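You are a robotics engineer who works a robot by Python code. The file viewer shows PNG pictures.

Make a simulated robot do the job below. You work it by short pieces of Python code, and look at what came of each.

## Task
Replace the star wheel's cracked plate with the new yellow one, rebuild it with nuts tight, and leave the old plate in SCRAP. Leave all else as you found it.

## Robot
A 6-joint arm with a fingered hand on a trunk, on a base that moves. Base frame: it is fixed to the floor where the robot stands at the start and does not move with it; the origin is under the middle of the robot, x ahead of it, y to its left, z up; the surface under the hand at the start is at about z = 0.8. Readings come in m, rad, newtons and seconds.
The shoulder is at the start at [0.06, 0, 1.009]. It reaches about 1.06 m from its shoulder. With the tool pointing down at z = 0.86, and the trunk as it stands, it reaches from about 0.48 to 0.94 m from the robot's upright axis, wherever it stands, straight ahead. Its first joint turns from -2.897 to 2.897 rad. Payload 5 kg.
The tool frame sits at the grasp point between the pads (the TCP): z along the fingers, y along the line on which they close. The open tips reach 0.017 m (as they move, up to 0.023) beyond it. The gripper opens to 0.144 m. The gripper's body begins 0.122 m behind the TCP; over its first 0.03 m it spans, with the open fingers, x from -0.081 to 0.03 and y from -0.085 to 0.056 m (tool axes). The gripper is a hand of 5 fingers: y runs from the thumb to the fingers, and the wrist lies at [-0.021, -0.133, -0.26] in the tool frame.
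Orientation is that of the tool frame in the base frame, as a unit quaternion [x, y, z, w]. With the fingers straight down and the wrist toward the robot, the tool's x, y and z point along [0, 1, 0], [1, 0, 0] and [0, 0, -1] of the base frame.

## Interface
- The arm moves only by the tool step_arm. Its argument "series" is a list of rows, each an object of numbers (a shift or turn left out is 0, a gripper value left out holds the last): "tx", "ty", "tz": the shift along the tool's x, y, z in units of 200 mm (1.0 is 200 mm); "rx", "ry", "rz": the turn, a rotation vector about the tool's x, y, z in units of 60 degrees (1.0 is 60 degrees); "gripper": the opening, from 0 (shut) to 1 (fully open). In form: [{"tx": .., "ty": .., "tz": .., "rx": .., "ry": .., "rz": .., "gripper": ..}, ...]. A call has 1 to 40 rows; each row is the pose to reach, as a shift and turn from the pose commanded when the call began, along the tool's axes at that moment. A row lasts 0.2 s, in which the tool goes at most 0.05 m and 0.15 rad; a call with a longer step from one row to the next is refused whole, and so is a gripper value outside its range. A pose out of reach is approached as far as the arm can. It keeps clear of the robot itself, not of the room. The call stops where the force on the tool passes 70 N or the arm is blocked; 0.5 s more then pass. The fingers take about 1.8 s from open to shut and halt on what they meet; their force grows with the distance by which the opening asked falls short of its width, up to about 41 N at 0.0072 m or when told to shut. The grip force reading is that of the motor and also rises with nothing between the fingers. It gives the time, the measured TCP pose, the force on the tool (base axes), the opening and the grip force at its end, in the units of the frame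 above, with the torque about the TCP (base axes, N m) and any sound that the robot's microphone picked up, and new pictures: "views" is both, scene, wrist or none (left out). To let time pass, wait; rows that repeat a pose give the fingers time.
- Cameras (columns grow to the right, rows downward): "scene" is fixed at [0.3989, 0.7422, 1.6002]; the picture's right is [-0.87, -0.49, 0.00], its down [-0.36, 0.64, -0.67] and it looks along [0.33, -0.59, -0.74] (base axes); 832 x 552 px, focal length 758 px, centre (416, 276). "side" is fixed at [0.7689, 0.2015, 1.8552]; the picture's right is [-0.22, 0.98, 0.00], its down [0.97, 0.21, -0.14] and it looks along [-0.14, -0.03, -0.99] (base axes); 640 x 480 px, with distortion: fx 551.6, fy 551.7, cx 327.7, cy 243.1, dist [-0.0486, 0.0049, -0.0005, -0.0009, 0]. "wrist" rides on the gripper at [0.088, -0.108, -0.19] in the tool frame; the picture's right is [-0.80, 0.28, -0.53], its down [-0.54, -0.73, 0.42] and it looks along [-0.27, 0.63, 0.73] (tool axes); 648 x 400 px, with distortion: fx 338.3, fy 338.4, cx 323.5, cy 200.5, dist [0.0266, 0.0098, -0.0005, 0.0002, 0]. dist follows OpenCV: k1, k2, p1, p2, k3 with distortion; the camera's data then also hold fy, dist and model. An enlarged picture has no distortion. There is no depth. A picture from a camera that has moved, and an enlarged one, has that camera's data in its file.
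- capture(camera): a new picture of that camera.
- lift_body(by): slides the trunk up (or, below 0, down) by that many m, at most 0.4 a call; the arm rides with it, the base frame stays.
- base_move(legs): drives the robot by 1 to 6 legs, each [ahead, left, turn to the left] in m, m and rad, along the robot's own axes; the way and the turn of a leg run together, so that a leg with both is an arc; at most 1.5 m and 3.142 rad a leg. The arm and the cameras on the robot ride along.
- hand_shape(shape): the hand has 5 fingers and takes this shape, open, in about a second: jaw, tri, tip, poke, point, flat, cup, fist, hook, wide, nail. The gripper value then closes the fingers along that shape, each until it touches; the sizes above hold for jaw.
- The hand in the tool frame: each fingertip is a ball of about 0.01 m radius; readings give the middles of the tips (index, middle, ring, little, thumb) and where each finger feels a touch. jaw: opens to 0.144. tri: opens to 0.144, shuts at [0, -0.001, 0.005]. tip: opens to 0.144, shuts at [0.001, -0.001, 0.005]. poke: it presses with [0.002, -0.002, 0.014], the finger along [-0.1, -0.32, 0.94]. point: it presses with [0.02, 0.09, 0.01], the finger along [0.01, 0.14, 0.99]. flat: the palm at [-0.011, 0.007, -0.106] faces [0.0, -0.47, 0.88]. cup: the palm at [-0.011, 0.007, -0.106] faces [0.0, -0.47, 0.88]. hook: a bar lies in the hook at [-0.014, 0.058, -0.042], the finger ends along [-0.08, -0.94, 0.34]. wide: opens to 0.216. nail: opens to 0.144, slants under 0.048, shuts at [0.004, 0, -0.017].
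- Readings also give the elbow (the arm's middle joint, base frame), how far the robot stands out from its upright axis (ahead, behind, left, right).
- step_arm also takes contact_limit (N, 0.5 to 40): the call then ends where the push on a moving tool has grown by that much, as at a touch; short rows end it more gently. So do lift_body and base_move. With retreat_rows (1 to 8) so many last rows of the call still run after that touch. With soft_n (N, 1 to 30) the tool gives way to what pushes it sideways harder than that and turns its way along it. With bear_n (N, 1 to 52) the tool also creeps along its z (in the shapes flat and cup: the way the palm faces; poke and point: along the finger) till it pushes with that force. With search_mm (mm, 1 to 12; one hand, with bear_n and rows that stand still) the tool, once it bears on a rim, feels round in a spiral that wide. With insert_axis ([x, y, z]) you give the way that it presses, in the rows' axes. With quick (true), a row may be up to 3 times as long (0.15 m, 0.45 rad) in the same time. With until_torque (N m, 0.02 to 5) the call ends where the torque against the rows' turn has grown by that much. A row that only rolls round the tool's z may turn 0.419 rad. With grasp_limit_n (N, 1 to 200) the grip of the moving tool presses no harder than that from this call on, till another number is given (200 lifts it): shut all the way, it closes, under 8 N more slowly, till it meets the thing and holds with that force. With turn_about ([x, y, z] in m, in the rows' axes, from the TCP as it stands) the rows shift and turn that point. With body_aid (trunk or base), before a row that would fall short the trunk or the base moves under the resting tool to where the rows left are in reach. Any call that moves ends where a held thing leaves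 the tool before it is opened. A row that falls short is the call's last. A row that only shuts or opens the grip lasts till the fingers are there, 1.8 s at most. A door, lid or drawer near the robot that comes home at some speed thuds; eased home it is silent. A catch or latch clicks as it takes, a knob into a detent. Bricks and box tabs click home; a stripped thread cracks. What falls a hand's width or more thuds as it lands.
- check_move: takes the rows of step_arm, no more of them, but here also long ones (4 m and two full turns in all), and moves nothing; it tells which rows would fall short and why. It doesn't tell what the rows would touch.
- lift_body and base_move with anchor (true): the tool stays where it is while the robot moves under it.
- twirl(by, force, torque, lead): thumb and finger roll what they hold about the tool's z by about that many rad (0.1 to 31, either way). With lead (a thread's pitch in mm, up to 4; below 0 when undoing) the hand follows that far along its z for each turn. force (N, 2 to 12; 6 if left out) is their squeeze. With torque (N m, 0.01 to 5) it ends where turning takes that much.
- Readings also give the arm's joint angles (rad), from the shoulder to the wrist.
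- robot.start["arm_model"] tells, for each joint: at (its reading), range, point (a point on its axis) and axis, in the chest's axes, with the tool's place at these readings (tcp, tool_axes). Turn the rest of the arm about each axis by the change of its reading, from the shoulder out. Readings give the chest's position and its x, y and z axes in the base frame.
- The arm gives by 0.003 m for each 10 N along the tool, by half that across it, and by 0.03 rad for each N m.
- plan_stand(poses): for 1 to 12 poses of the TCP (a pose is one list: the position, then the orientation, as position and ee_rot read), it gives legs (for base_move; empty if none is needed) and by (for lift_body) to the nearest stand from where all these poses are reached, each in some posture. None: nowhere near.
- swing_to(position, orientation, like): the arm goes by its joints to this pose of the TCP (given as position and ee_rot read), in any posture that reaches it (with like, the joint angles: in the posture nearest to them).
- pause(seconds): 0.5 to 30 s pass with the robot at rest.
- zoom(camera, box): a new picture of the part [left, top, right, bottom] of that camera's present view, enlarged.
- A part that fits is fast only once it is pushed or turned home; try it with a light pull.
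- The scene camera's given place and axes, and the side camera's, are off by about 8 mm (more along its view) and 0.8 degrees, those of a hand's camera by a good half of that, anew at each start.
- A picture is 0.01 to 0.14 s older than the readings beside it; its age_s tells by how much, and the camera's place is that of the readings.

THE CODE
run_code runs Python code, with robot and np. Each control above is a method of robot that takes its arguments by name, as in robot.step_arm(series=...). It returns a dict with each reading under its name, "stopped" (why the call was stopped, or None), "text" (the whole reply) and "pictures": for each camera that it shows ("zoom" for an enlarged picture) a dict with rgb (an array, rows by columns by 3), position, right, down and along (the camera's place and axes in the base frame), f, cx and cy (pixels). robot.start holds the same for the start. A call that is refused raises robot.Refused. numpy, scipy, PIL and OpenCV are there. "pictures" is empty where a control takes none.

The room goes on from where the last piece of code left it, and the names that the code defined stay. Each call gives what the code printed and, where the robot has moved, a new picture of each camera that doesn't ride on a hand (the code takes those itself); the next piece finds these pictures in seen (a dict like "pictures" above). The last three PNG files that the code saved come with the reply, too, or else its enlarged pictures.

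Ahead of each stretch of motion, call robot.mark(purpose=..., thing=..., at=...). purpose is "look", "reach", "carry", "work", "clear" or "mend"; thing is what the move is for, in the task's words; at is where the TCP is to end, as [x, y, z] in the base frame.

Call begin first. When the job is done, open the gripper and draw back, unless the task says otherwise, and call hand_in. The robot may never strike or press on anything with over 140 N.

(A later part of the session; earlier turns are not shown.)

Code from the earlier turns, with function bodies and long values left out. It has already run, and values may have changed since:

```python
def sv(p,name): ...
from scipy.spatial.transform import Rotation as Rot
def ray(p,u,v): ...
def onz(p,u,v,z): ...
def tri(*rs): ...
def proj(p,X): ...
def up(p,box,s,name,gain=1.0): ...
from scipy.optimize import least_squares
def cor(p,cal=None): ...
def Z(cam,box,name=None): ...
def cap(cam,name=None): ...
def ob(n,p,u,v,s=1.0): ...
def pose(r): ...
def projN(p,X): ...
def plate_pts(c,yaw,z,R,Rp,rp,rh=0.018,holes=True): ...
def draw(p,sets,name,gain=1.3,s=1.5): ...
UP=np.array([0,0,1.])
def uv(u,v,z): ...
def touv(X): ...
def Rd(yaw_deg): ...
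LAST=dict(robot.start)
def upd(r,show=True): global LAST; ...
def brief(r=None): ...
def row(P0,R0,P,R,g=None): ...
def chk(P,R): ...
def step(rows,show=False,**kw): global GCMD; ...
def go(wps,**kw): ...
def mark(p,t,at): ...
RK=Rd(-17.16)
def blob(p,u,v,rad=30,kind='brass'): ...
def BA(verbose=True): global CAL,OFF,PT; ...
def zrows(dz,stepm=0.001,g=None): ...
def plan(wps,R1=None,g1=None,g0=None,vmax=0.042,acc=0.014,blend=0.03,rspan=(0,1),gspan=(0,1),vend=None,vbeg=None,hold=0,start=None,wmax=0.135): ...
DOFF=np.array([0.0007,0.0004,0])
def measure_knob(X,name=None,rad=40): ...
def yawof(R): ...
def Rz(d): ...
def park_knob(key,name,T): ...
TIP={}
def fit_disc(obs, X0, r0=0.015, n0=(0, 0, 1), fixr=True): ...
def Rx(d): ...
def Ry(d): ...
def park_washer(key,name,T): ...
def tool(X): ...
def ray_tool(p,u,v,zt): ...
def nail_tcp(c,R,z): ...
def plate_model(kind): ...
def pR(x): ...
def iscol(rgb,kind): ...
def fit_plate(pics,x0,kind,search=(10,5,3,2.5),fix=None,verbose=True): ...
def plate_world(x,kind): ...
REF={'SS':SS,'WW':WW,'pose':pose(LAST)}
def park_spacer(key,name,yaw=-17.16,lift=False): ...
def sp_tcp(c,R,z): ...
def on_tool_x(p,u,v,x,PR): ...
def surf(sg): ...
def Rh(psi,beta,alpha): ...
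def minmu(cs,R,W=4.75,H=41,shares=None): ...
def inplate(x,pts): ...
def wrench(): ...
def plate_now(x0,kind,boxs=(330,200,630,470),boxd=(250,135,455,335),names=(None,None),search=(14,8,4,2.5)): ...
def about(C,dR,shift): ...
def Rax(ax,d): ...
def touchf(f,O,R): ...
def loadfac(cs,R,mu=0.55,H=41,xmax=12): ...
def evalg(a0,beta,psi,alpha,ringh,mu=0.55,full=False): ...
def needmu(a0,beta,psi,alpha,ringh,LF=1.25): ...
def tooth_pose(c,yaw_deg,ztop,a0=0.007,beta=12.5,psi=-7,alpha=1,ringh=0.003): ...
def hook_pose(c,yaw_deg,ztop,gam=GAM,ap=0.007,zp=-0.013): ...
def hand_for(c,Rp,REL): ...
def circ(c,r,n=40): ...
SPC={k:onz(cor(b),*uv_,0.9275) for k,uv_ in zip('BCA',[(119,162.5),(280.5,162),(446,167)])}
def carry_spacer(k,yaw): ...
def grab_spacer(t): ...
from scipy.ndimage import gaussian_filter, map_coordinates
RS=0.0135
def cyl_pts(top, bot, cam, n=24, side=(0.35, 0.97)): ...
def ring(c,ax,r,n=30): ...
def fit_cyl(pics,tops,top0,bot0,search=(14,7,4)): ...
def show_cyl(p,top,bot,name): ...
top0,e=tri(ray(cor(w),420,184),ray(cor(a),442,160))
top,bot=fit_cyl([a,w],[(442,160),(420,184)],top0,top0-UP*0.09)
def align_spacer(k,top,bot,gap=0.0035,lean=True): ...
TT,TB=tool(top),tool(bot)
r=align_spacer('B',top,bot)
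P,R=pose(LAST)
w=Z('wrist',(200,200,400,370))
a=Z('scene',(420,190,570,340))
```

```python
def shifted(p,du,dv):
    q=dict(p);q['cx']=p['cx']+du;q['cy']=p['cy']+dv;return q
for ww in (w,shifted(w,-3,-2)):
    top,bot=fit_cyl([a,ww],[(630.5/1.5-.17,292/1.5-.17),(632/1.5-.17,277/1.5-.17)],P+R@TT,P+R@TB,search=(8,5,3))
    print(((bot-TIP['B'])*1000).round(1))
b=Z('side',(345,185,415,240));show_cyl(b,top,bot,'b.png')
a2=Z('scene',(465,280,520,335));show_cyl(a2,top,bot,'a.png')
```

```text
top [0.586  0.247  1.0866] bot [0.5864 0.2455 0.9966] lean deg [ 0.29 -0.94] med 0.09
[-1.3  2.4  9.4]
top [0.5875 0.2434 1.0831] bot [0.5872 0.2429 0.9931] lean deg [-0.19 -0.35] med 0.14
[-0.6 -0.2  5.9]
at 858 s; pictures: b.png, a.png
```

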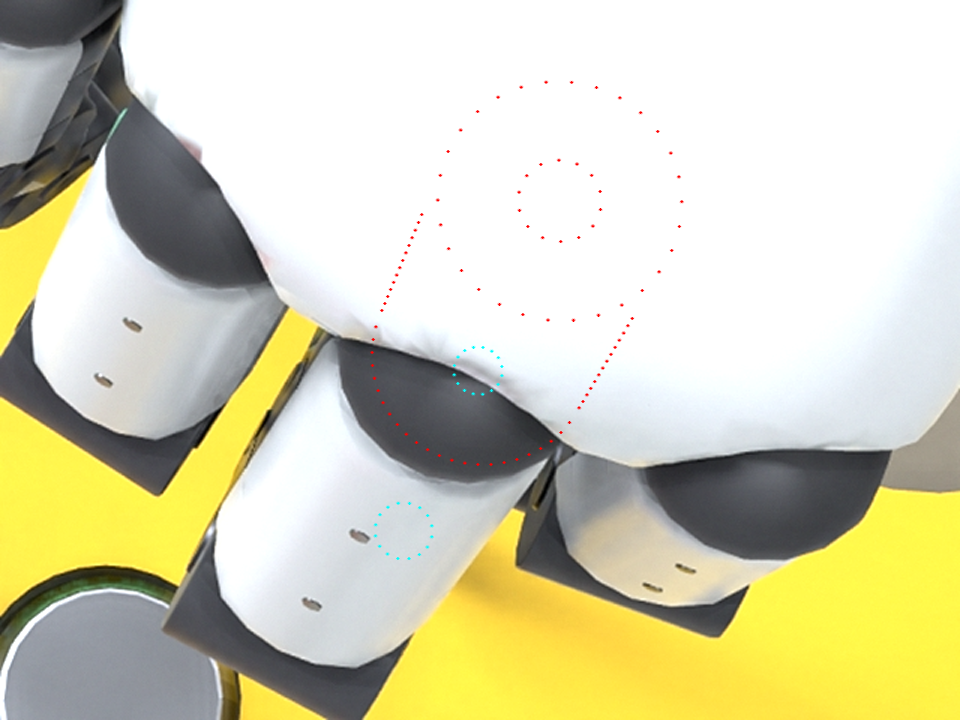

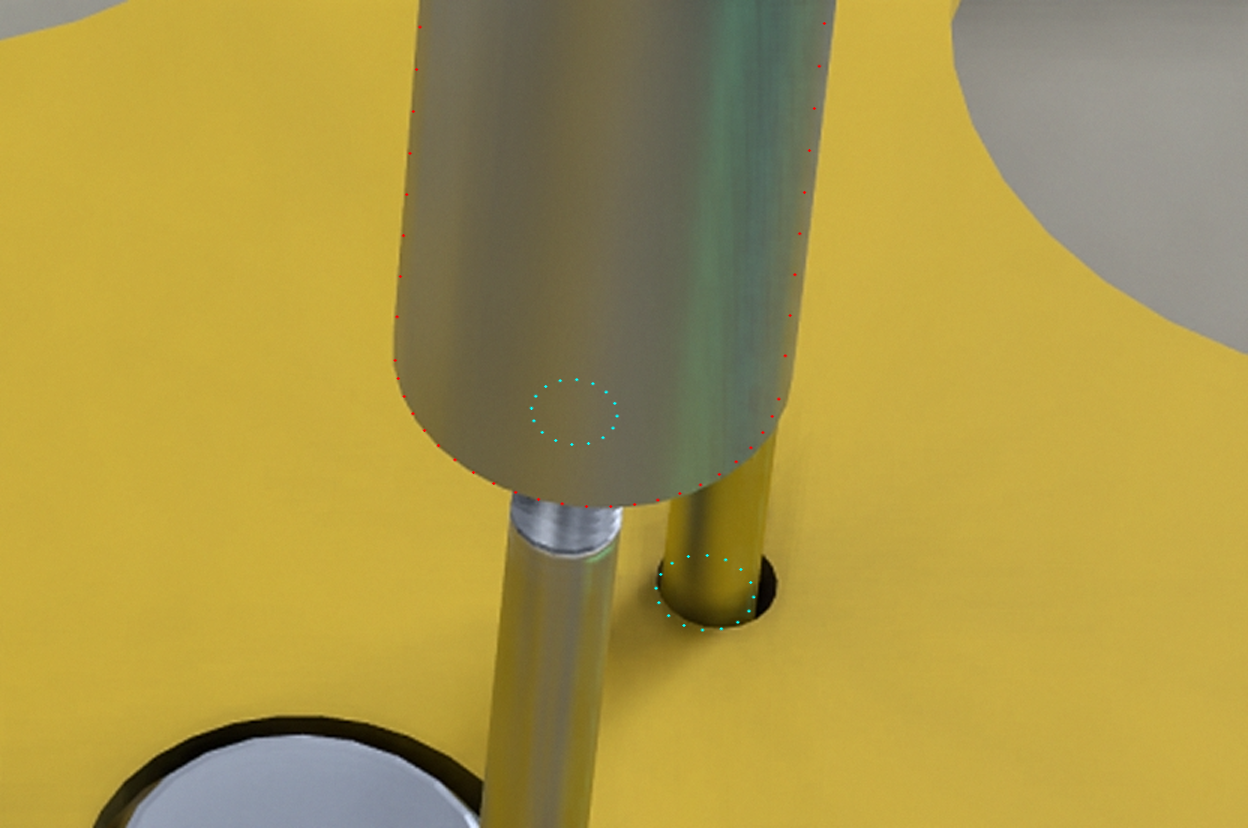

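```python
P,R=pose(LAST)
d=np.array([0.0008,0.0003,0])
mark('carry','spacer',np.r_[P[:2]+d[:2],0.9515])
rows=[row(P,R,P+d-UP*dz,R) for dz in (0.002,0.004,0.0055,0.007,0.0085,0.010,0.012,0.015,0.019,0.024)]
r=step(rows,contact_limit=3);print(r['fingertips'],r.get('touch'))
a=Z('scene',(420,190,570,340),'a.png');w=Z('wrist',(200,200,400,370),'w.png')
```

```text
t 859.1 P [0.593  0.2515 1.0692] yaw -12.3 zax [ 0.03  -0.05  -0.998] F [-1.0, 0.8, 0.6] T [-0.01, 0.03, 0.01] op 0.0118 gf 15.1 stop stopped in row 4: the force on the tool changed by as much as was asked; the commanded pose now lies on the row's line, as far along as the tool got
[[0.0094, 0.0096, 0.0042], [-0.0157, 0.0191, 0.0071], [-0.0391, 0.0086, 0.0004], [-0.0597, 0.0122, -0.0171], [-0.0005, -0.02, 0.0044]] [[0.0017, 0.0066, 0.005], [-0.0127, 0.0117, 0.0061], None, None, [-0.0028, -0.0123, 0.0049]]
at 859 s; pictures: scene, side, a.png, w.png
```

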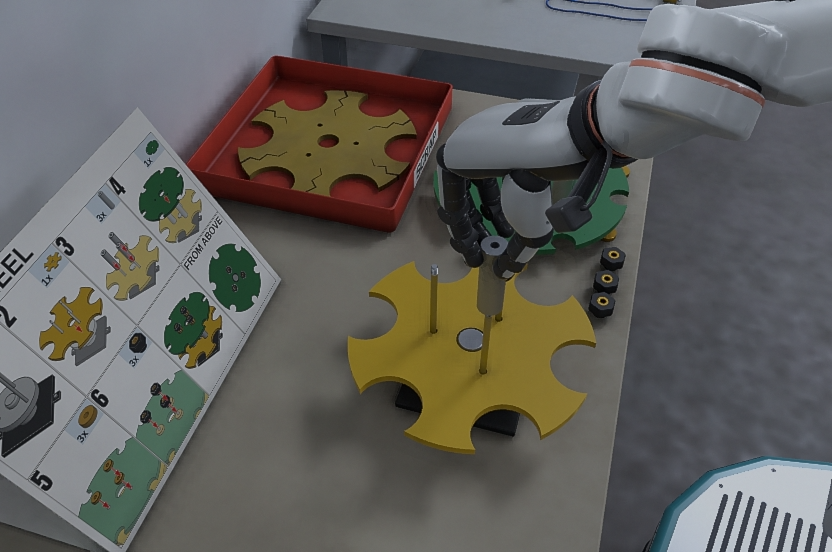

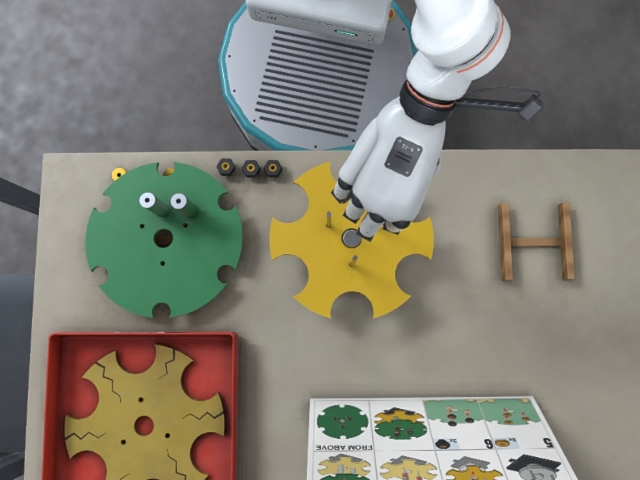

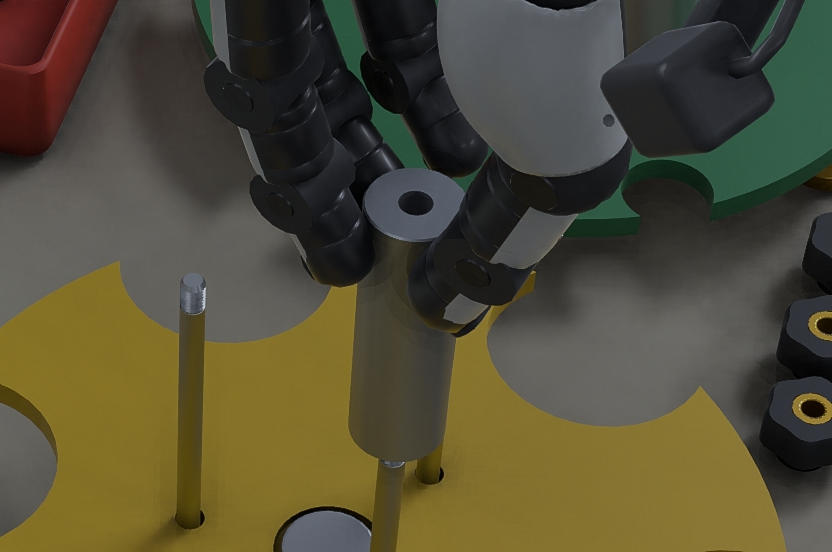

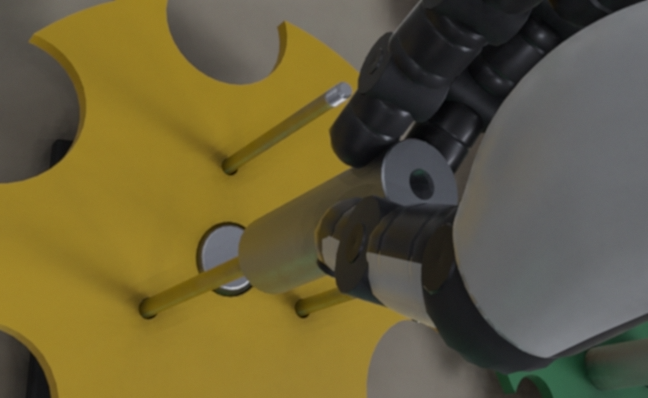

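```python
def fit_bot(p,bot0,ax=UP,search=(20,8,4)):
    q=cor(p);im=gaussian_filter(np.asarray(p['rgb']).astype(float),(1,1,0));x=np.r_[bot0[:2],RS]
    def samp(im,L): return np.stack([map_coordinates(im[...,c],[L[...,1],L[...,0]],order=1,mode='nearest') for c in range(3)],-1)
    def pts(x):
        global RS
        r0=RS;RS=x[2];b_=np.r_[x[:2],bot0[2]];X=cyl_pts(b_+0.09*ax,b_,q['position'],side=(0.72,0.98))[0];RS=r0;return X
    for S in search:
        u=projN(q,pts(x));t=np.zeros_like(u)
        for sl in (slice(0,14),slice(14,28),slice(28,None)): t[sl]=np.gradient(u[sl],axis=0)
        t/=np.linalg.norm(t,axis=1)[:,None];n=np.c_[t[:,1],-t[:,0]]
        s=np.arange(-S,S+.01,.25);L=u[:,None]+s[None,:,None]*n[:,None]
        g=np.linalg.norm(samp(im,L-1.5*n[:,None])-samp(im,L+1.5*n[:,None]),axis=-1)
        j=g.argmax(1);ok=(g.max(1)>6)&(j>0)&(j<len(s)-1);E=L[np.arange(len(j)),j]
        sol=least_squares(lambda x:np.sum((projN(q,pts(x))-E)*n,1)[ok],x,x_scale=[.001]*3,loss='cauchy',f_scale=0.5+0.1*S);x=sol.x
    print('r %.4f'%x[2],'n',ok.sum(),'med px %.2f'%np.median(np.abs(sol.fun)));return np.r_[x[:2],bot0[2]]
a2=Z('scene',(465,280,520,335))
bt=fit_bot(a2,np.r_[TIP['B'][:2],0.9873]);print(((bt-TIP['B'])*1000).round(2))
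show_cyl(a2,bt+UP*0.09,bt,'a.png')
w2=Z('wrist',(225,255,325,355));show_cyl(w2,bt+UP*0.09,bt,'w.png')
print(TIP)
```

```text
r 0.0140 n 51 med px 0.52
[ 0.67 -2.57  0.1 ]
{'A': array([0.60586675, 0.16255127, 0.98751509]), 'B': array([0.58775542, 0.24306078, 0.98720252]), 'C': array([0.66675206, 0.21877337, 0.98717724])}
at 859 s; pictures: a.png, w.png
```

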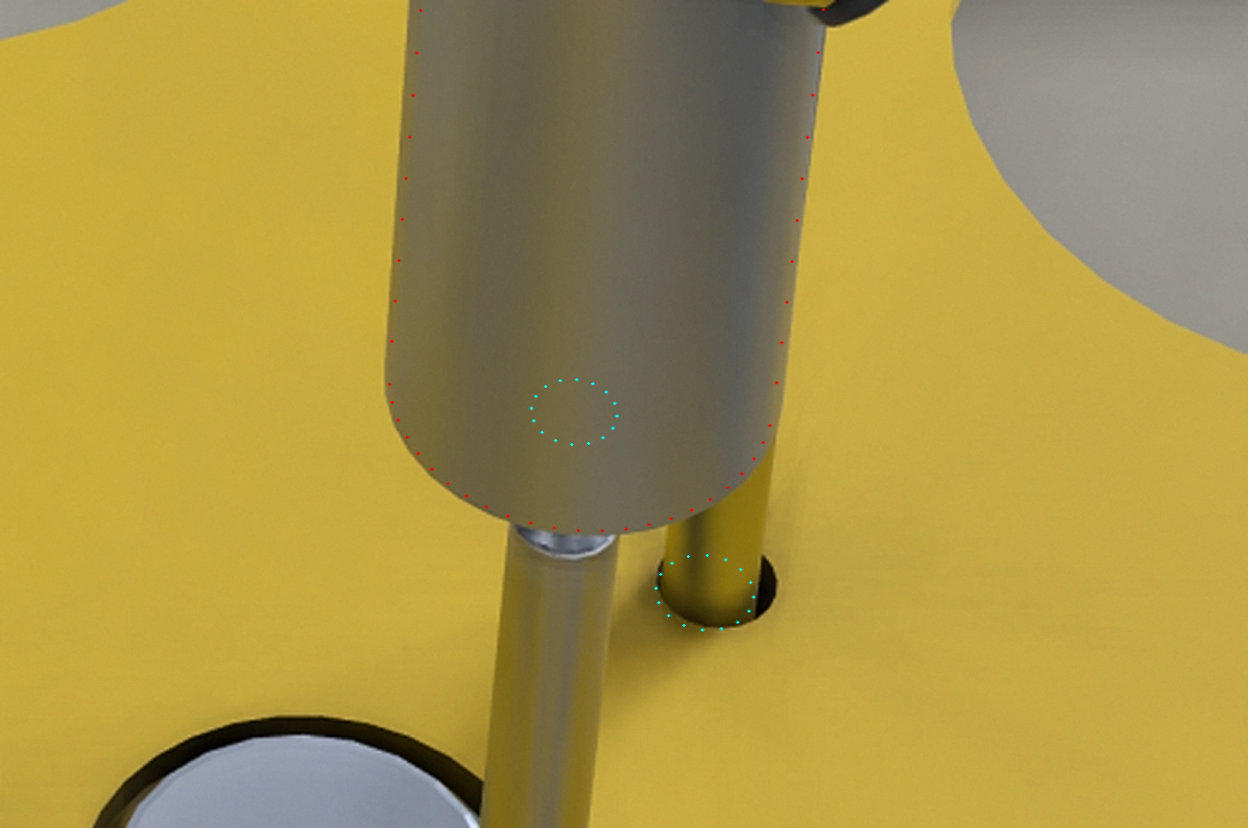

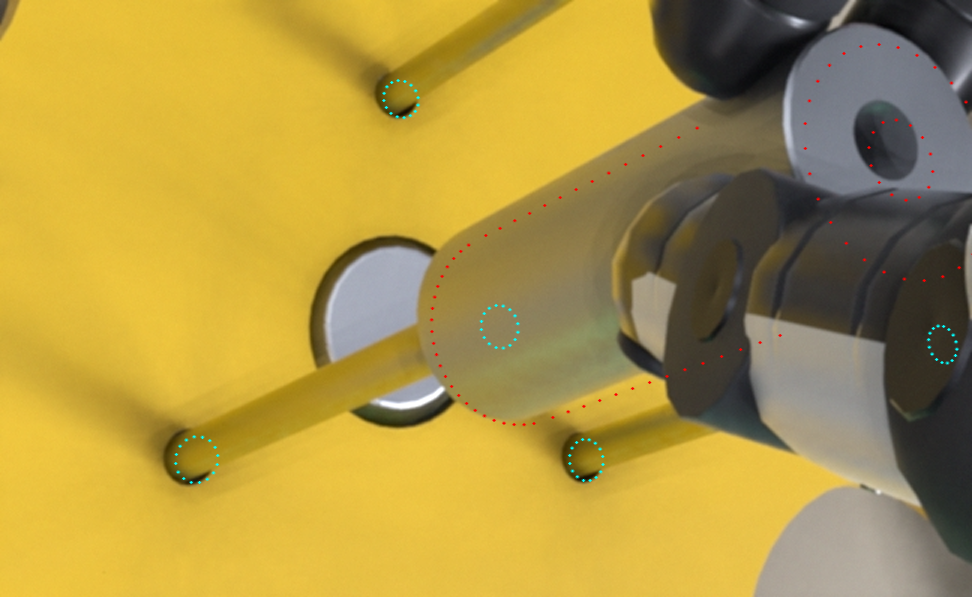

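```python
RS=0.014
zr=REF['pose'][0][2]-(0.9514-0.8705)+0.0013
br=fit_bot(REF['SS'],np.r_[TIP['A'][:2],zr],search=(10,5,3));print(((br-TIP['A'])*1000).round(2))
show_cyl(REF['SS'],br+UP*0.09,br,'b.png')
a=Z('scene',(420,190,570,340));w=Z('wrist',(200,200,400,370))
for sh in ((0,0),(-2,-1.5),(-3,-2)):
    top,bot=fit_cyl([a,shifted(w,*sh)],[(416,202),(421.5,184)],bt+UP*0.09,bt,search=(8,5,3));print(((bot-TIP['B'])*1000).round(1))
show_cyl(w,top,bot,'w.png')
```

```text
r 0.0139 n 51 med px 0.23
[ 1.96 -0.64 14.58]
top [0.5869 0.2468 1.0832] bot [0.5869 0.2448 0.9933] lean deg [-0.02 -1.3 ] med 0.17
[-0.8  1.7  6.1]
top [0.588  0.2444 1.0808] bot [0.5875 0.2429 0.9908] lean deg [-0.26 -0.93] med 0.11
[-0.2 -0.1  3.6]
top [0.5885 0.2432 1.0796] bot [0.5879 0.242  0.9896] lean deg [-0.38 -0.76] med 0.09
[ 0.1 -1.   2.4]
at 859 s; pictures: b.png, w.png
```

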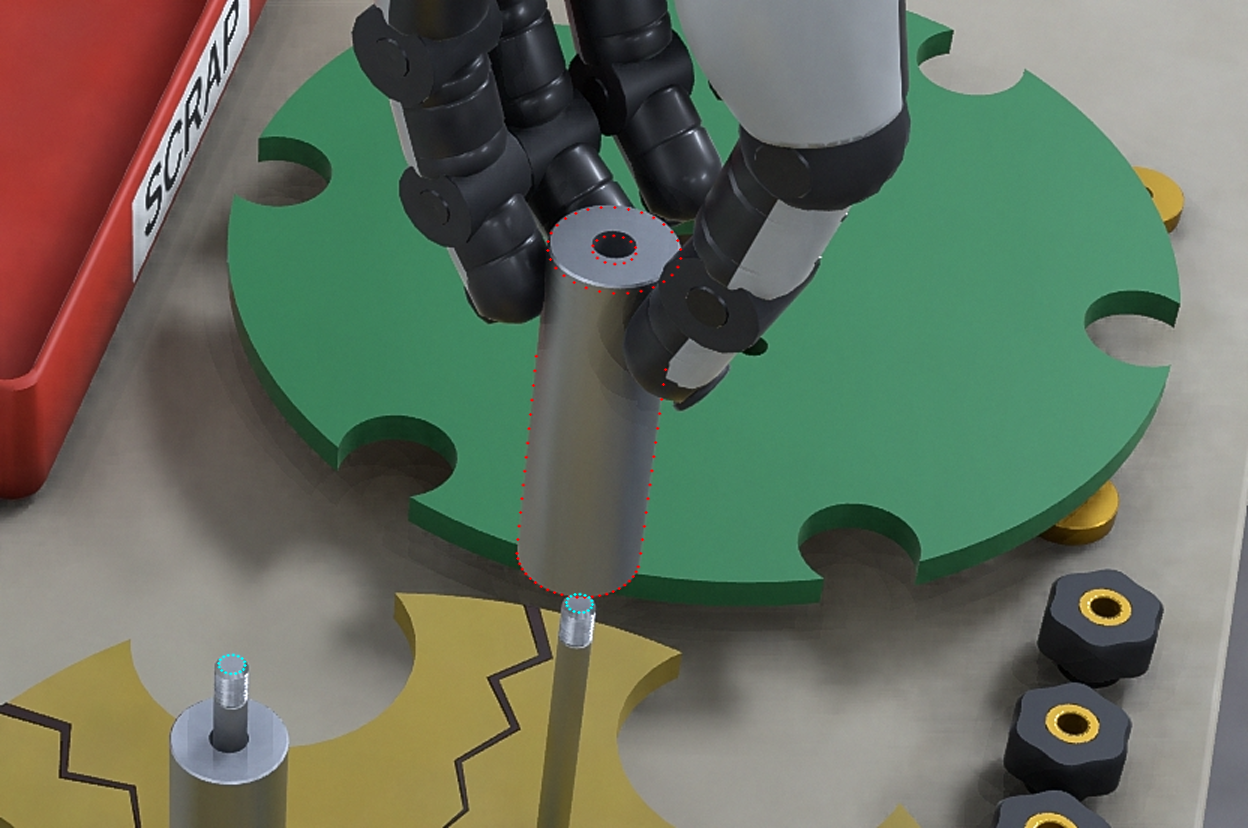

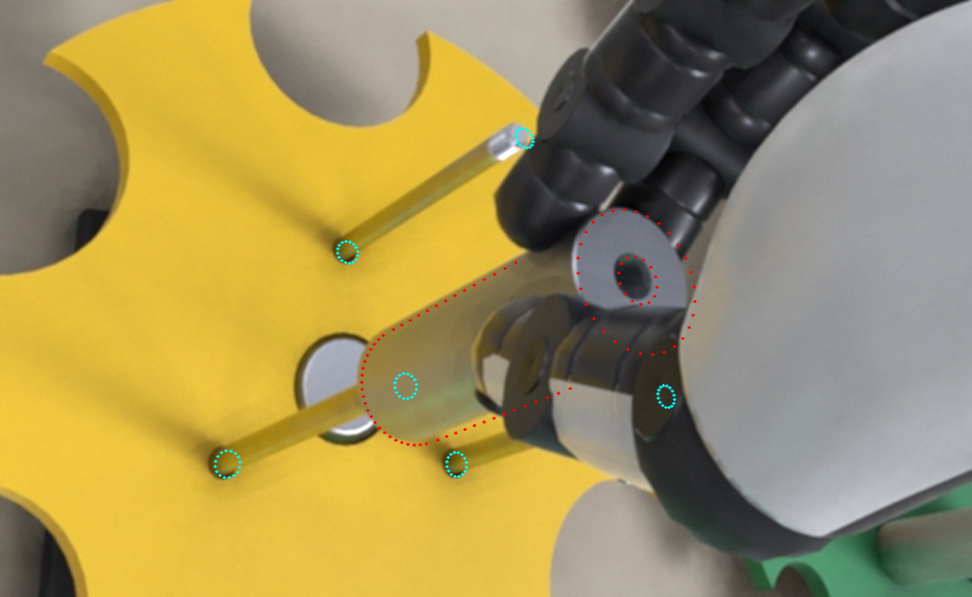

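```python
P,R=pose(LAST)
d=np.array([-0.0005,0.0018,0])
mark('carry','spacer',np.r_[P[:2]+d[:2],0.9515])
rows=[row(P,R,P+d*0.5+UP*0.0012,R),row(P,R,P+d+UP*0.001,R)]+[row(P,R,P+d-UP*dz,R) for dz in (0.0,0.001,0.002,0.0035,0.005,0.007,0.01,0.014,0.018)]
r=step(rows,contact_limit=4);print(r['fingertips'],r.get('touch'))
a=Z('scene',(420,190,570,340),'a.png');w=Z('wrist',(200,200,400,370),'w.png')
```

```text
t 861.8 P [0.5932 0.2528 1.0503] yaw -12.2 zax [ 0.03  -0.05  -0.998] F [0.6, 0.6, -0.6] T [0.02, 0.04, 0.04] op 0.0123 gf 15.2 stop None
[[0.0081, 0.0098, 0.0049], [-0.0157, 0.0191, 0.0071], [-0.0391, 0.0086, 0.0004], [-0.0597, 0.0122, -0.0171], [-0.0005, -0.02, 0.0044]] [[0.0013, 0.0068, 0.0051], [-0.0128, 0.0114, 0.0059], None, None, [-0.0025, -0.012, 0.0042]]
at 862 s; pictures: scene, side, a.png, w.png
```

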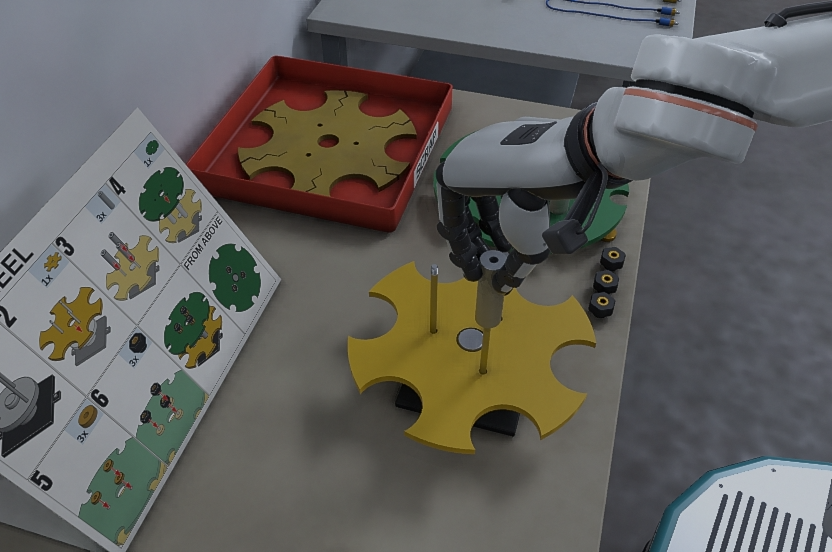

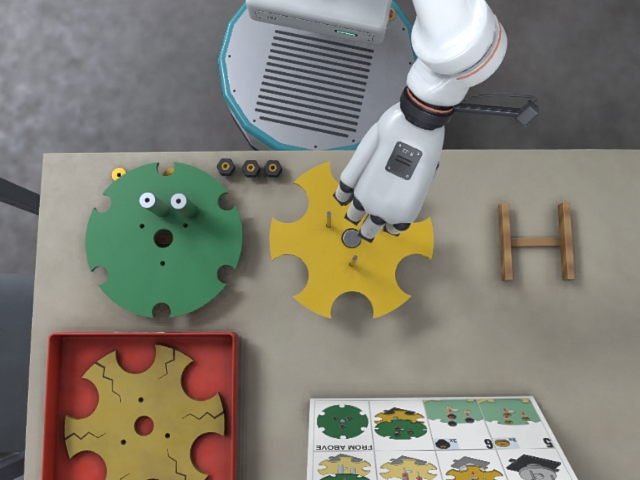

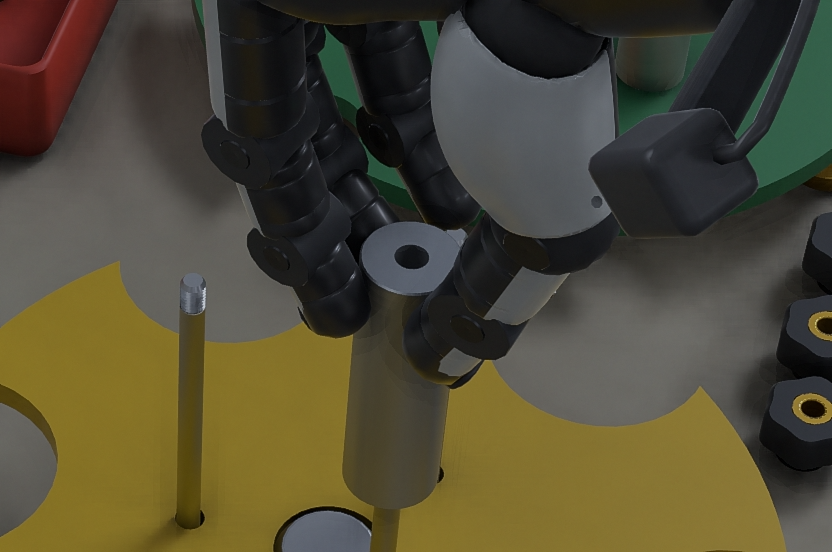

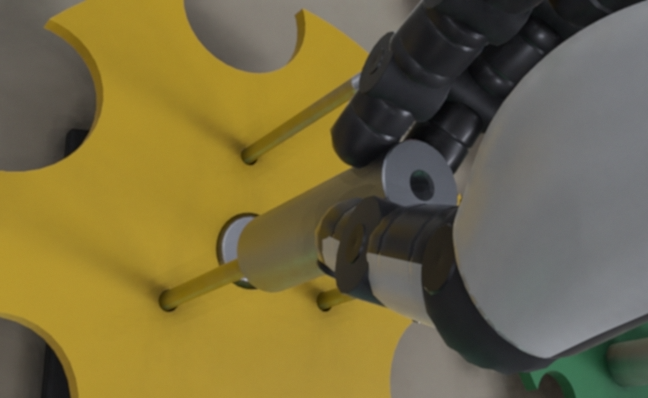

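```python
def seat_spacer(zend=0.950):
    P,R=pose(LAST)
    mark('carry','spacer',np.r_[P[:2],zend+0.002])
    return go([np.r_[P[:2],zend]],vmax=0.005,acc=0.004,vend=(0.006,0.002),contact_limit=5)
r=seat_spacer();print(r['fingertips'],r.get('touch'))
a=Z('scene',(420,240,570,390),'a.png');w=Z('wrist',(200,180,400,350),'w.png')
```

```text
t 867.2 P [0.5923 0.2533 0.9526] yaw -12.3 zax [ 0.03  -0.05  -0.998] F [-2.4, 1.3, 0.7] T [0.07, 0.04, -0.02] op 0.0115 gf 14.7 stop stopped in row 23: the force on the tool changed by as much as was asked; the commanded pose now lies on the row's line, as far along as the tool got
[[0.0093, 0.0088, 0.0055], [-0.0157, 0.0191, 0.0071], [-0.0391, 0.0086, 0.0004], [-0.0597, 0.0122, -0.0171], [-0.0005, -0.02, 0.0044]] [[0.0008, 0.0061, 0.0047], [-0.0136, 0.0109, 0.0044], None, None, [-0.0031, -0.0124, 0.0055]]
at 867 s; pictures: scene, side, a.png, w.png
```

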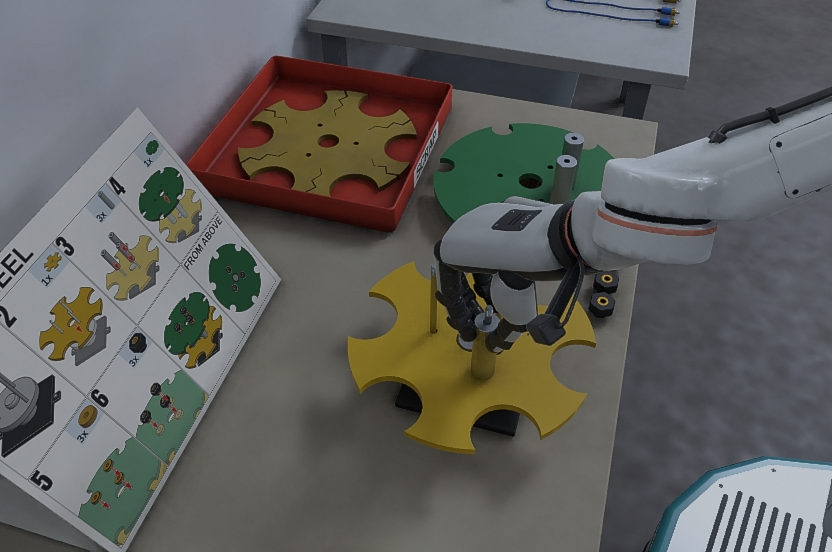

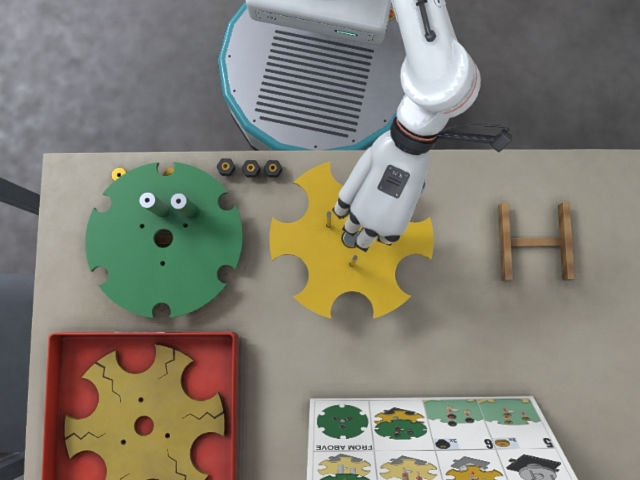

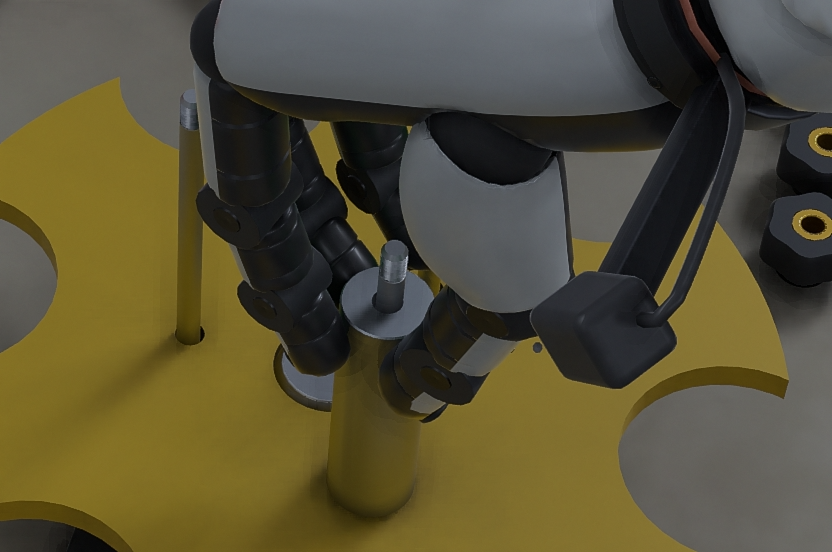

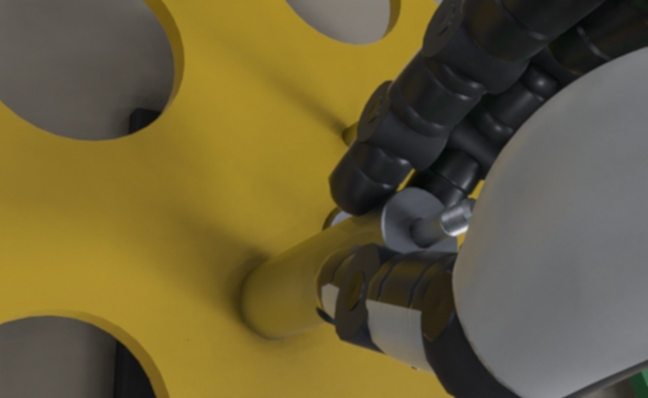

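```python
def to_spacer(k):
    P,R=pose(LAST)
    mark('clear','spacer',np.r_[P[:2],1.03])
    step([{'gripper':0.33}])
    P,R=pose(LAST)
    T=SPC[k]+np.r_[DOFF[:2],0]-RK@np.array([0,0.0015,0]);T[2]=0.9172
    mark('reach','spacer',T)
    return go([np.r_[P[:2],1.04],np.r_[T[:2],1.005],T+UP*0.009],R1=RK,g1=0.36,g0=0.33,vmax=0.045,blend=[0.03,0.06],rspan=(0.22,0.85),gspan=(0.3,0.33),vbeg=(0.02,0.02),vend=(0.02,0.01),hold=1)
r=to_spacer('C')
w=Z('wrist',(220,180,420,350),'w.png');a=Z('scene',(520,60,660,200),'a.png');b=Z('side',(90,160,210,250),'b.png')
```

```text
t 868.6 P [0.5927 0.2529 0.9524] yaw -12.2 zax [ 0.032 -0.049 -0.998] F [-0.6, -0.4, 0.6] T [-0.02, 0.02, 0.0] op 0.0461 gf 0.1 stop None
t 872.6 P [ 0.6404 -0.1526  0.9282] yaw -17.0 zax [ 0.003 -0.    -1.   ] F [-0.1, 0.2, -0.2] T [0.02, 0.02, 0.02] op 0.0513 gf 0.0 stop None
at 873 s; pictures: scene, side, w.png, a.png, b.png
```

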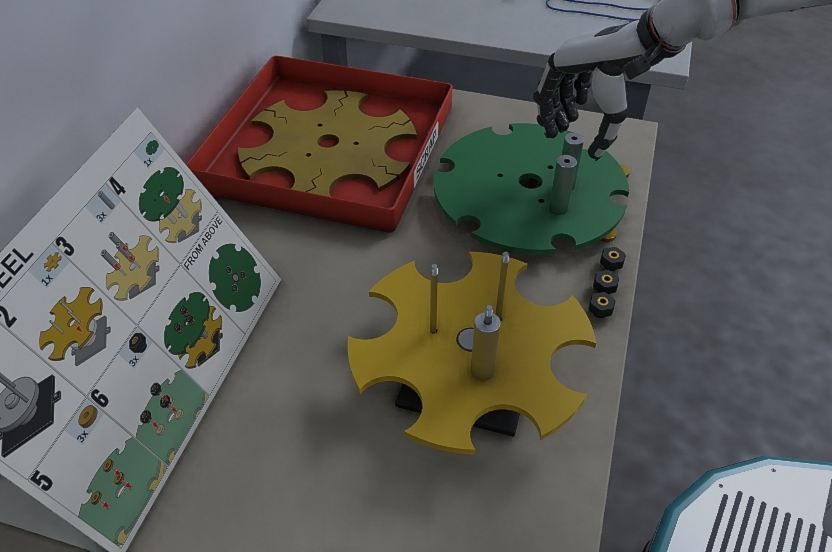

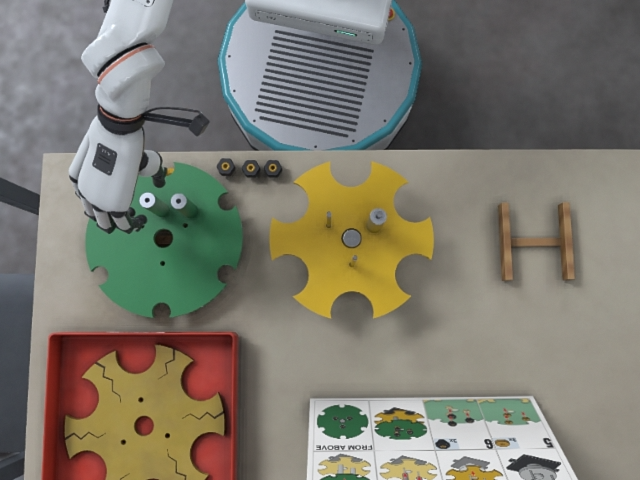

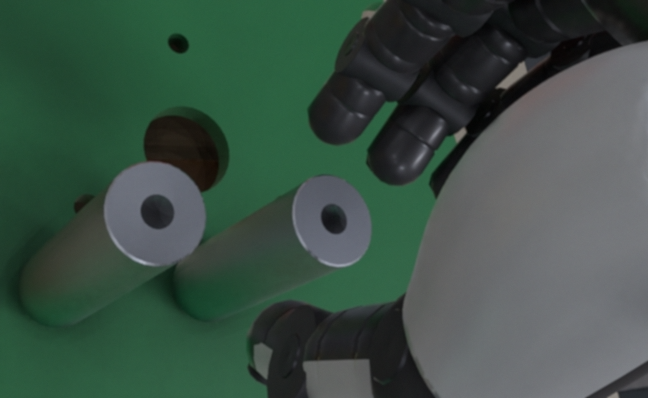

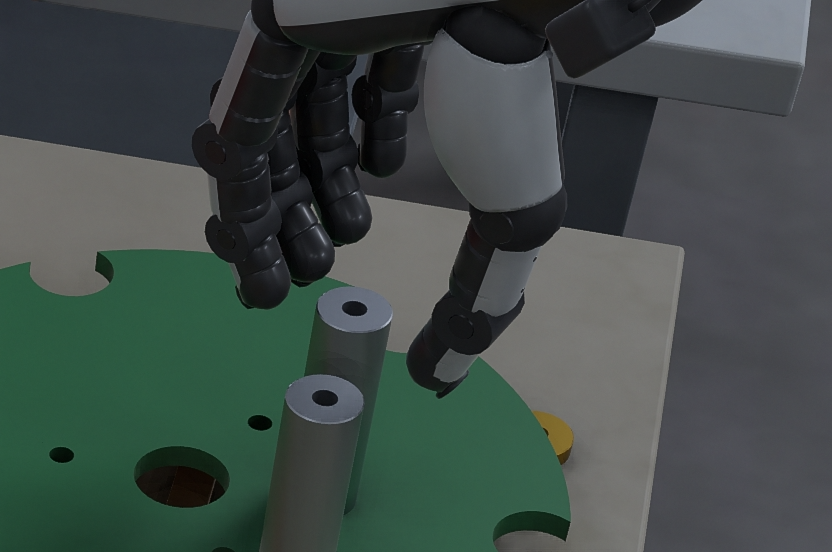

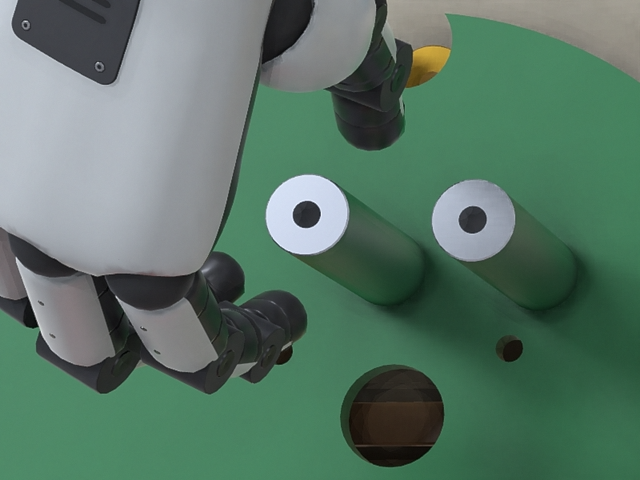

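```python
P,R=pose(LAST)
X,e=tri(ray(cor(w),334,218.5),ray(cor(a),354.5,308.5),ray(cor(b),306.5,214.5));print(X,np.round(e,4),tool(X))
print(ray_tool(w,334,218.5,P[2]-0.9265))
ft=np.array(LAST['fingertips']);print(ft)
for nm,i,pw,pa,pb in (('index',0,(338,114),(264,283),(279,318)),('middle',1,(397,155),(309,256),(217,279)),('thumb',4,None,(433,363),(369,121))):
    F=P+R@ft[i]
    print(nm,'proj w',proj(cor(w),F).round(1),pw,'a',proj(cor(a),F).round(1),pa,'b',proj(cor(b),F).round(1),pb)
```

```text
[ 0.63866226 -0.15475596  0.92822238] [0.0003 0.0004 0.0001] [-0.0026 -0.001  -0.    ]
[-0.00319159  0.00026367  0.0017    ]
[[ 0.0094  0.0359  0.0052]
 [-0.0164  0.0359  0.0049]
 [-0.0388  0.0367  0.0002]
 [-0.0601  0.0396 -0.0172]
 [ 0.0003 -0.0372  0.004 ]]
index proj w [328.5 108.8] (338, 114) a [252.7 289.1] (264, 283) b [283.4 330.6] (279, 318)
middle proj w [390.5 148.9] (397, 155) a [296.9 259.8] (309, 256) b [217.  292.9] (217, 279)
thumb proj w [279.8 333.5] None a [426.2 364.8] (433, 363) b [375.7 128.7] (369, 121)
at 873 s; pictures: none, as the robot has not moved
```

```python
sv(REF['WW'],'w.png');print(REF['WW']['f'],REF['WW']['cx'],REF['WW']['cy'],w['f'],w['cx'],w['cy'])
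print(tool(REF['WW']['position']))
Pr,Rr=REF['pose'];print(Rr.T@(np.array(REF['WW']['position'])-Pr))
def rt(p,u,v,zt,PR):
    P,R=PR;o,d=ray(cor(p),u,v);o=R.T@(o-P);d=R.T@d
    return (o+d*(zt-o[2])/d[2]).round(4)
```

```text
677.8 400.0 41.0 795.2 332.1 48.0
[ 0.3817 -0.2323 -0.3449]
[ 0.08641513 -0.109874   -0.19089117]
at 873 s; pictures: w.png
```

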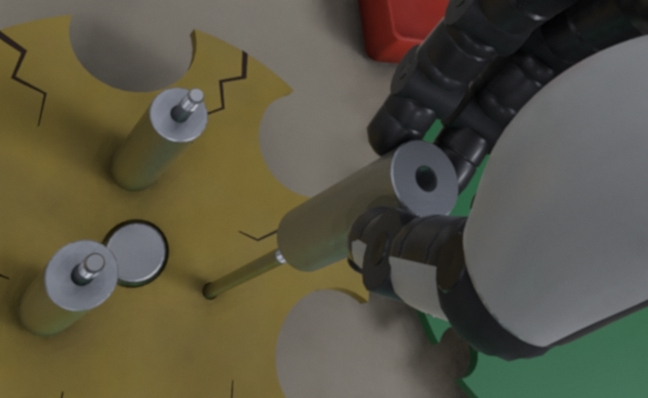

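```python
WP=np.array([0.088,-0.108,-0.19])
_W=np.array([[-0.80,0.28,-0.53],[-0.54,-0.73,0.42],[-0.27,0.63,0.73]]).T
_p=cap('wrist');_P,_R=pose(LAST)
def mount_from(p,PR):
    P,R=PR;Rc=np.array([p['right'],p['down'],p['along']]).T;return R.T@(np.array(p['position'])-P),R.T@Rc
print(mount_from(_p,pose(LAST)),mount_from(w,pose(LAST)),mount_from(REF['WW'],REF['pose']))
_U,_,_V=np.linalg.svd(_W);WR=_U@_V
def wt(p,u,v,zt):
    q=dict(p);q['position']=WP;q['right'],q['down'],q['along']=WR.T
    o,d=ray(cor(q),u,v);return (o+d*(zt-o[2])/d[2]).round(4)
print('ref',wt(REF['WW'],426.5,178,-0.009),'now',wt(w,334,218.5,P[2]-0.9265))
```

```text
(array([ 0.08522101, -0.10956272, -0.18887157]), array([[-0.79659601, -0.54154519, -0.26842445],
       [ 0.28265065, -0.72632641,  0.62645834],
       [-0.53424446,  0.42324407,  0.73174283]])) (array([ 0.08522101, -0.10956272, -0.18887157]), array([[-0.79659601, -0.54154519, -0.26842445],
       [ 0.28265065, -0.72632641,  0.62645834],
       [-0.53424446,  0.42324407,  0.73174283]])) (array([ 0.08641513, -0.109874  , -0.19089117]), array([[-0.7971344 , -0.54247954, -0.26518168],
       [ 0.28527647, -0.72552865,  0.62622115],
       [-0.53204818,  0.42356752,  0.73311541]]))
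ref [-0.004   0.0038 -0.009 ] now [-0.001   0.0021  0.0017]
at 873 s; pictures: none, as the robot has not moved
```

```python
print('1st approach',wt(w,351.5,204,0.9215-0.9265))
print('after first close',wt(w,345,220,0.9153-0.9265))
print('reopened',wt(w,360,228,0.9153-0.9265))
print('second close',wt(w,361,222,0.9176-0.9265))
w3=Z('wrist',(200,200,400,370));print('crept',wt(w3,420,184,-0.009))
for zt in (0.0,0.005,0.01): print('index ball',wt(w,338,114,zt),'middle',wt(w,397,155,zt))
```

```text
1st approach [-0.0018  0.0055 -0.005 ]
after first close [ 0.0016 -0.0039 -0.0112]
reopened [-0.0037 -0.0036 -0.0112]
second close [-0.0046 -0.0004 -0.0089]
crept [-0.0091 -0.0007 -0.009 ]
index ball [0.0099 0.0345 0.    ] middle [-0.0147  0.0336  0.    ]
index ball [0.0078 0.0382 0.005 ] middle [-0.0174  0.0373  0.005 ]
index ball [0.0058 0.0419 0.01  ] middle [-0.0201  0.041   0.01  ]
at 873 s; pictures: 490_zoom.png
```

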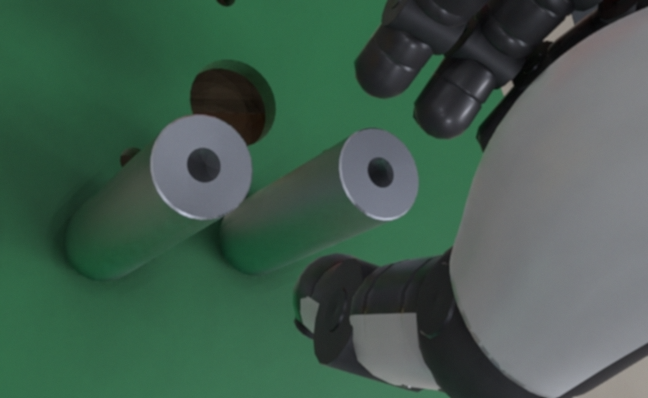

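```python
def grab_spacer(d):
    P,R=pose(LAST)
    T=P+R@np.array([d[0],d[1],0]);T[2]=0.9172
    mark('reach','spacer',T)
    step([row(P,R,P+(T-P)*0.4,R),row(P,R,P+(T-P)*0.85,R),row(P,R,T,R),row(P,R,T,R)])
    w0=Z('wrist',(220,180,420,350),'w0.png')
    r=step([{'gripper':0.0}]*4,grasp_limit_n=15);print(r['fingertips'],r.get('touch'))
    return r
r=grab_spacer((0.003,-0.0013))
w=Z('wrist',(220,180,420,350),'w.png');b=Z('side',(90,160,210,250),'b.png')
```

```text
t 874.6 P [ 0.6391 -0.1517  0.9155] yaw -17.0 zax [ 0.003 -0.    -1.   ] F [0.3, -0.2, -0.2] T [-0.01, 0.02, -0.04] op 0.0513 gf 0.2 stop None
t 877.1 P [ 0.6389 -0.1514  0.9154] yaw -17.0 zax [ 0.003 -0.    -1.   ] F [0.2, 0.0, -0.5] T [0.01, 0.0, 0.05] op 0.0204 gf 12.5 stop None
[[0.0088, 0.0191, 0.0053], [-0.0156, 0.0216, 0.006], [-0.0394, 0.0151, 0.0002], [-0.061, 0.0173, -0.018], [0.0001, -0.0192, 0.0025]] [[0.003, 0.012, 0.0044], [-0.0127, 0.0145, 0.0064], None, None, [-0.002, -0.01, 0.004]]
at 877 s; pictures: scene, side, w0.png, w.png, b.png
```

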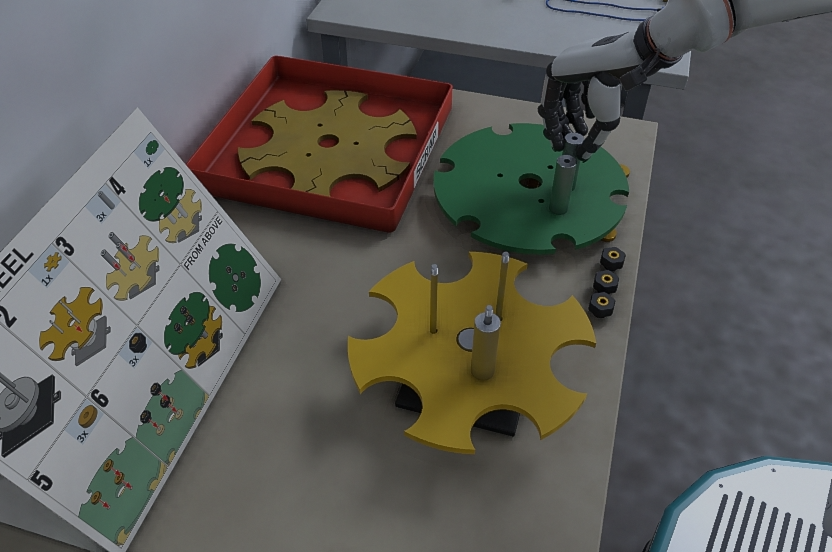

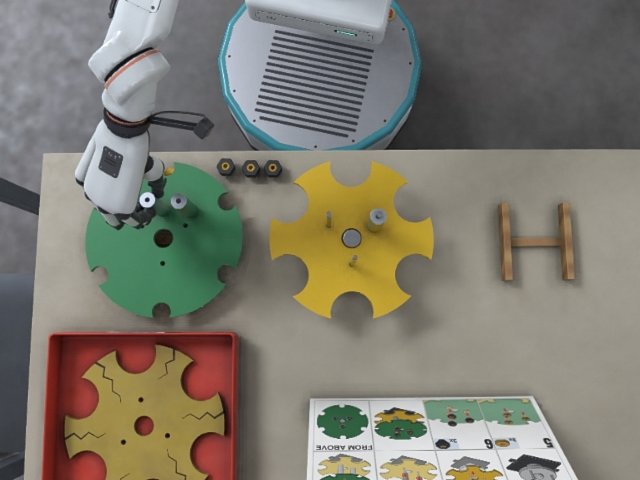

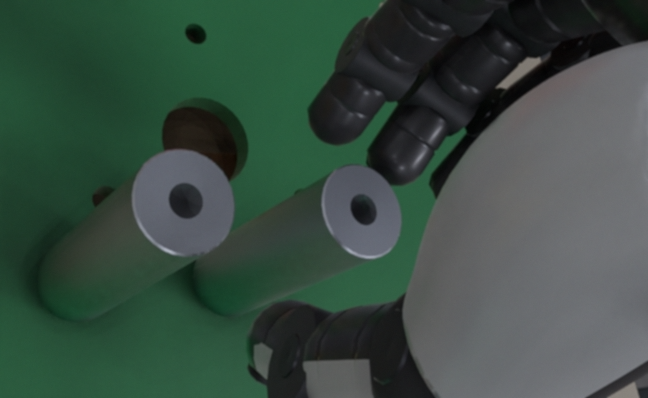

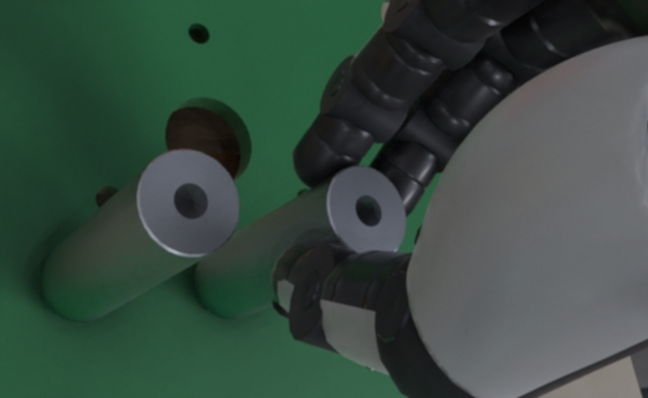

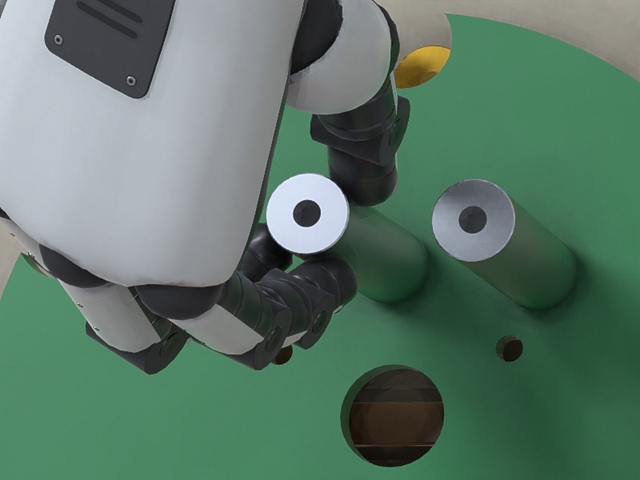

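```python
def carry_spacer(k,yaw,zb):
    P,R=pose(LAST);R1=Rd(yaw)
    T=TIP[k]+np.r_[DOFF[:2],0]-R1@np.array([-0.0035,0.001,0]);T[2]=0.9865+zb+0.009
    mark('carry','spacer',np.r_[T[:2],0.8705+zb])
    return go([np.r_[P[:2],1.085],np.r_[T[:2],1.103],T],R1=R1,vmax=0.042,acc=0.011,blend=[0.065,0.022],rspan=(0.25,0.8),vbeg=(0.008,0.008),vend=(0.012,0.006),hold=1)
ZB=LAST['position'][2]-0.8358
r=carry_spacer('C',5,ZB);print(r['fingertips'],r.get('touch'))
P,R=pose(LAST)
def look_spacer(k):
    P,R=pose(LAST)
    c=proj(cor(cap('scene')),TIP[k]+UP*0.045)
    a=Z('scene',(c[0]-70,c[1]-70,c[0]+70,c[1]+70));w=Z('wrist',(200,200,400,370))
    top=P+R@np.array([-0.0035,0.001,ZB-0.09])+UP*0.002;bot=P+R@np.array([-0.0035,0.001,ZB])+UP*0.002
    show_cyl(a,top,bot,'a.png');show_cyl(w,top,bot,'w.png')
    return a,w,top,bot
a,w,top,bot=look_spacer('C')
```

```text
t 881.9 P [0.6662 0.2242 1.0756] yaw 4.9 zax [ 0.003 -0.006 -1.   ] F [0.3, 0.1, -0.9] T [0.0, 0.0, -0.06] op 0.0195 gf 14.8 stop None
[[0.0085, 0.0181, 0.0046], [-0.016, 0.0199, 0.0053], [-0.0387, 0.0144, 0.0011], [-0.0604, 0.0169, -0.0181], [0.0001, -0.0192, 0.0025]] [[0.0049, 0.0116, 0.0054], [-0.0132, 0.0137, 0.0047], None, None, [-0.0015, -0.0108, 0.0037]]
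at 882 s; pictures: scene, side, a.png, w.png
```

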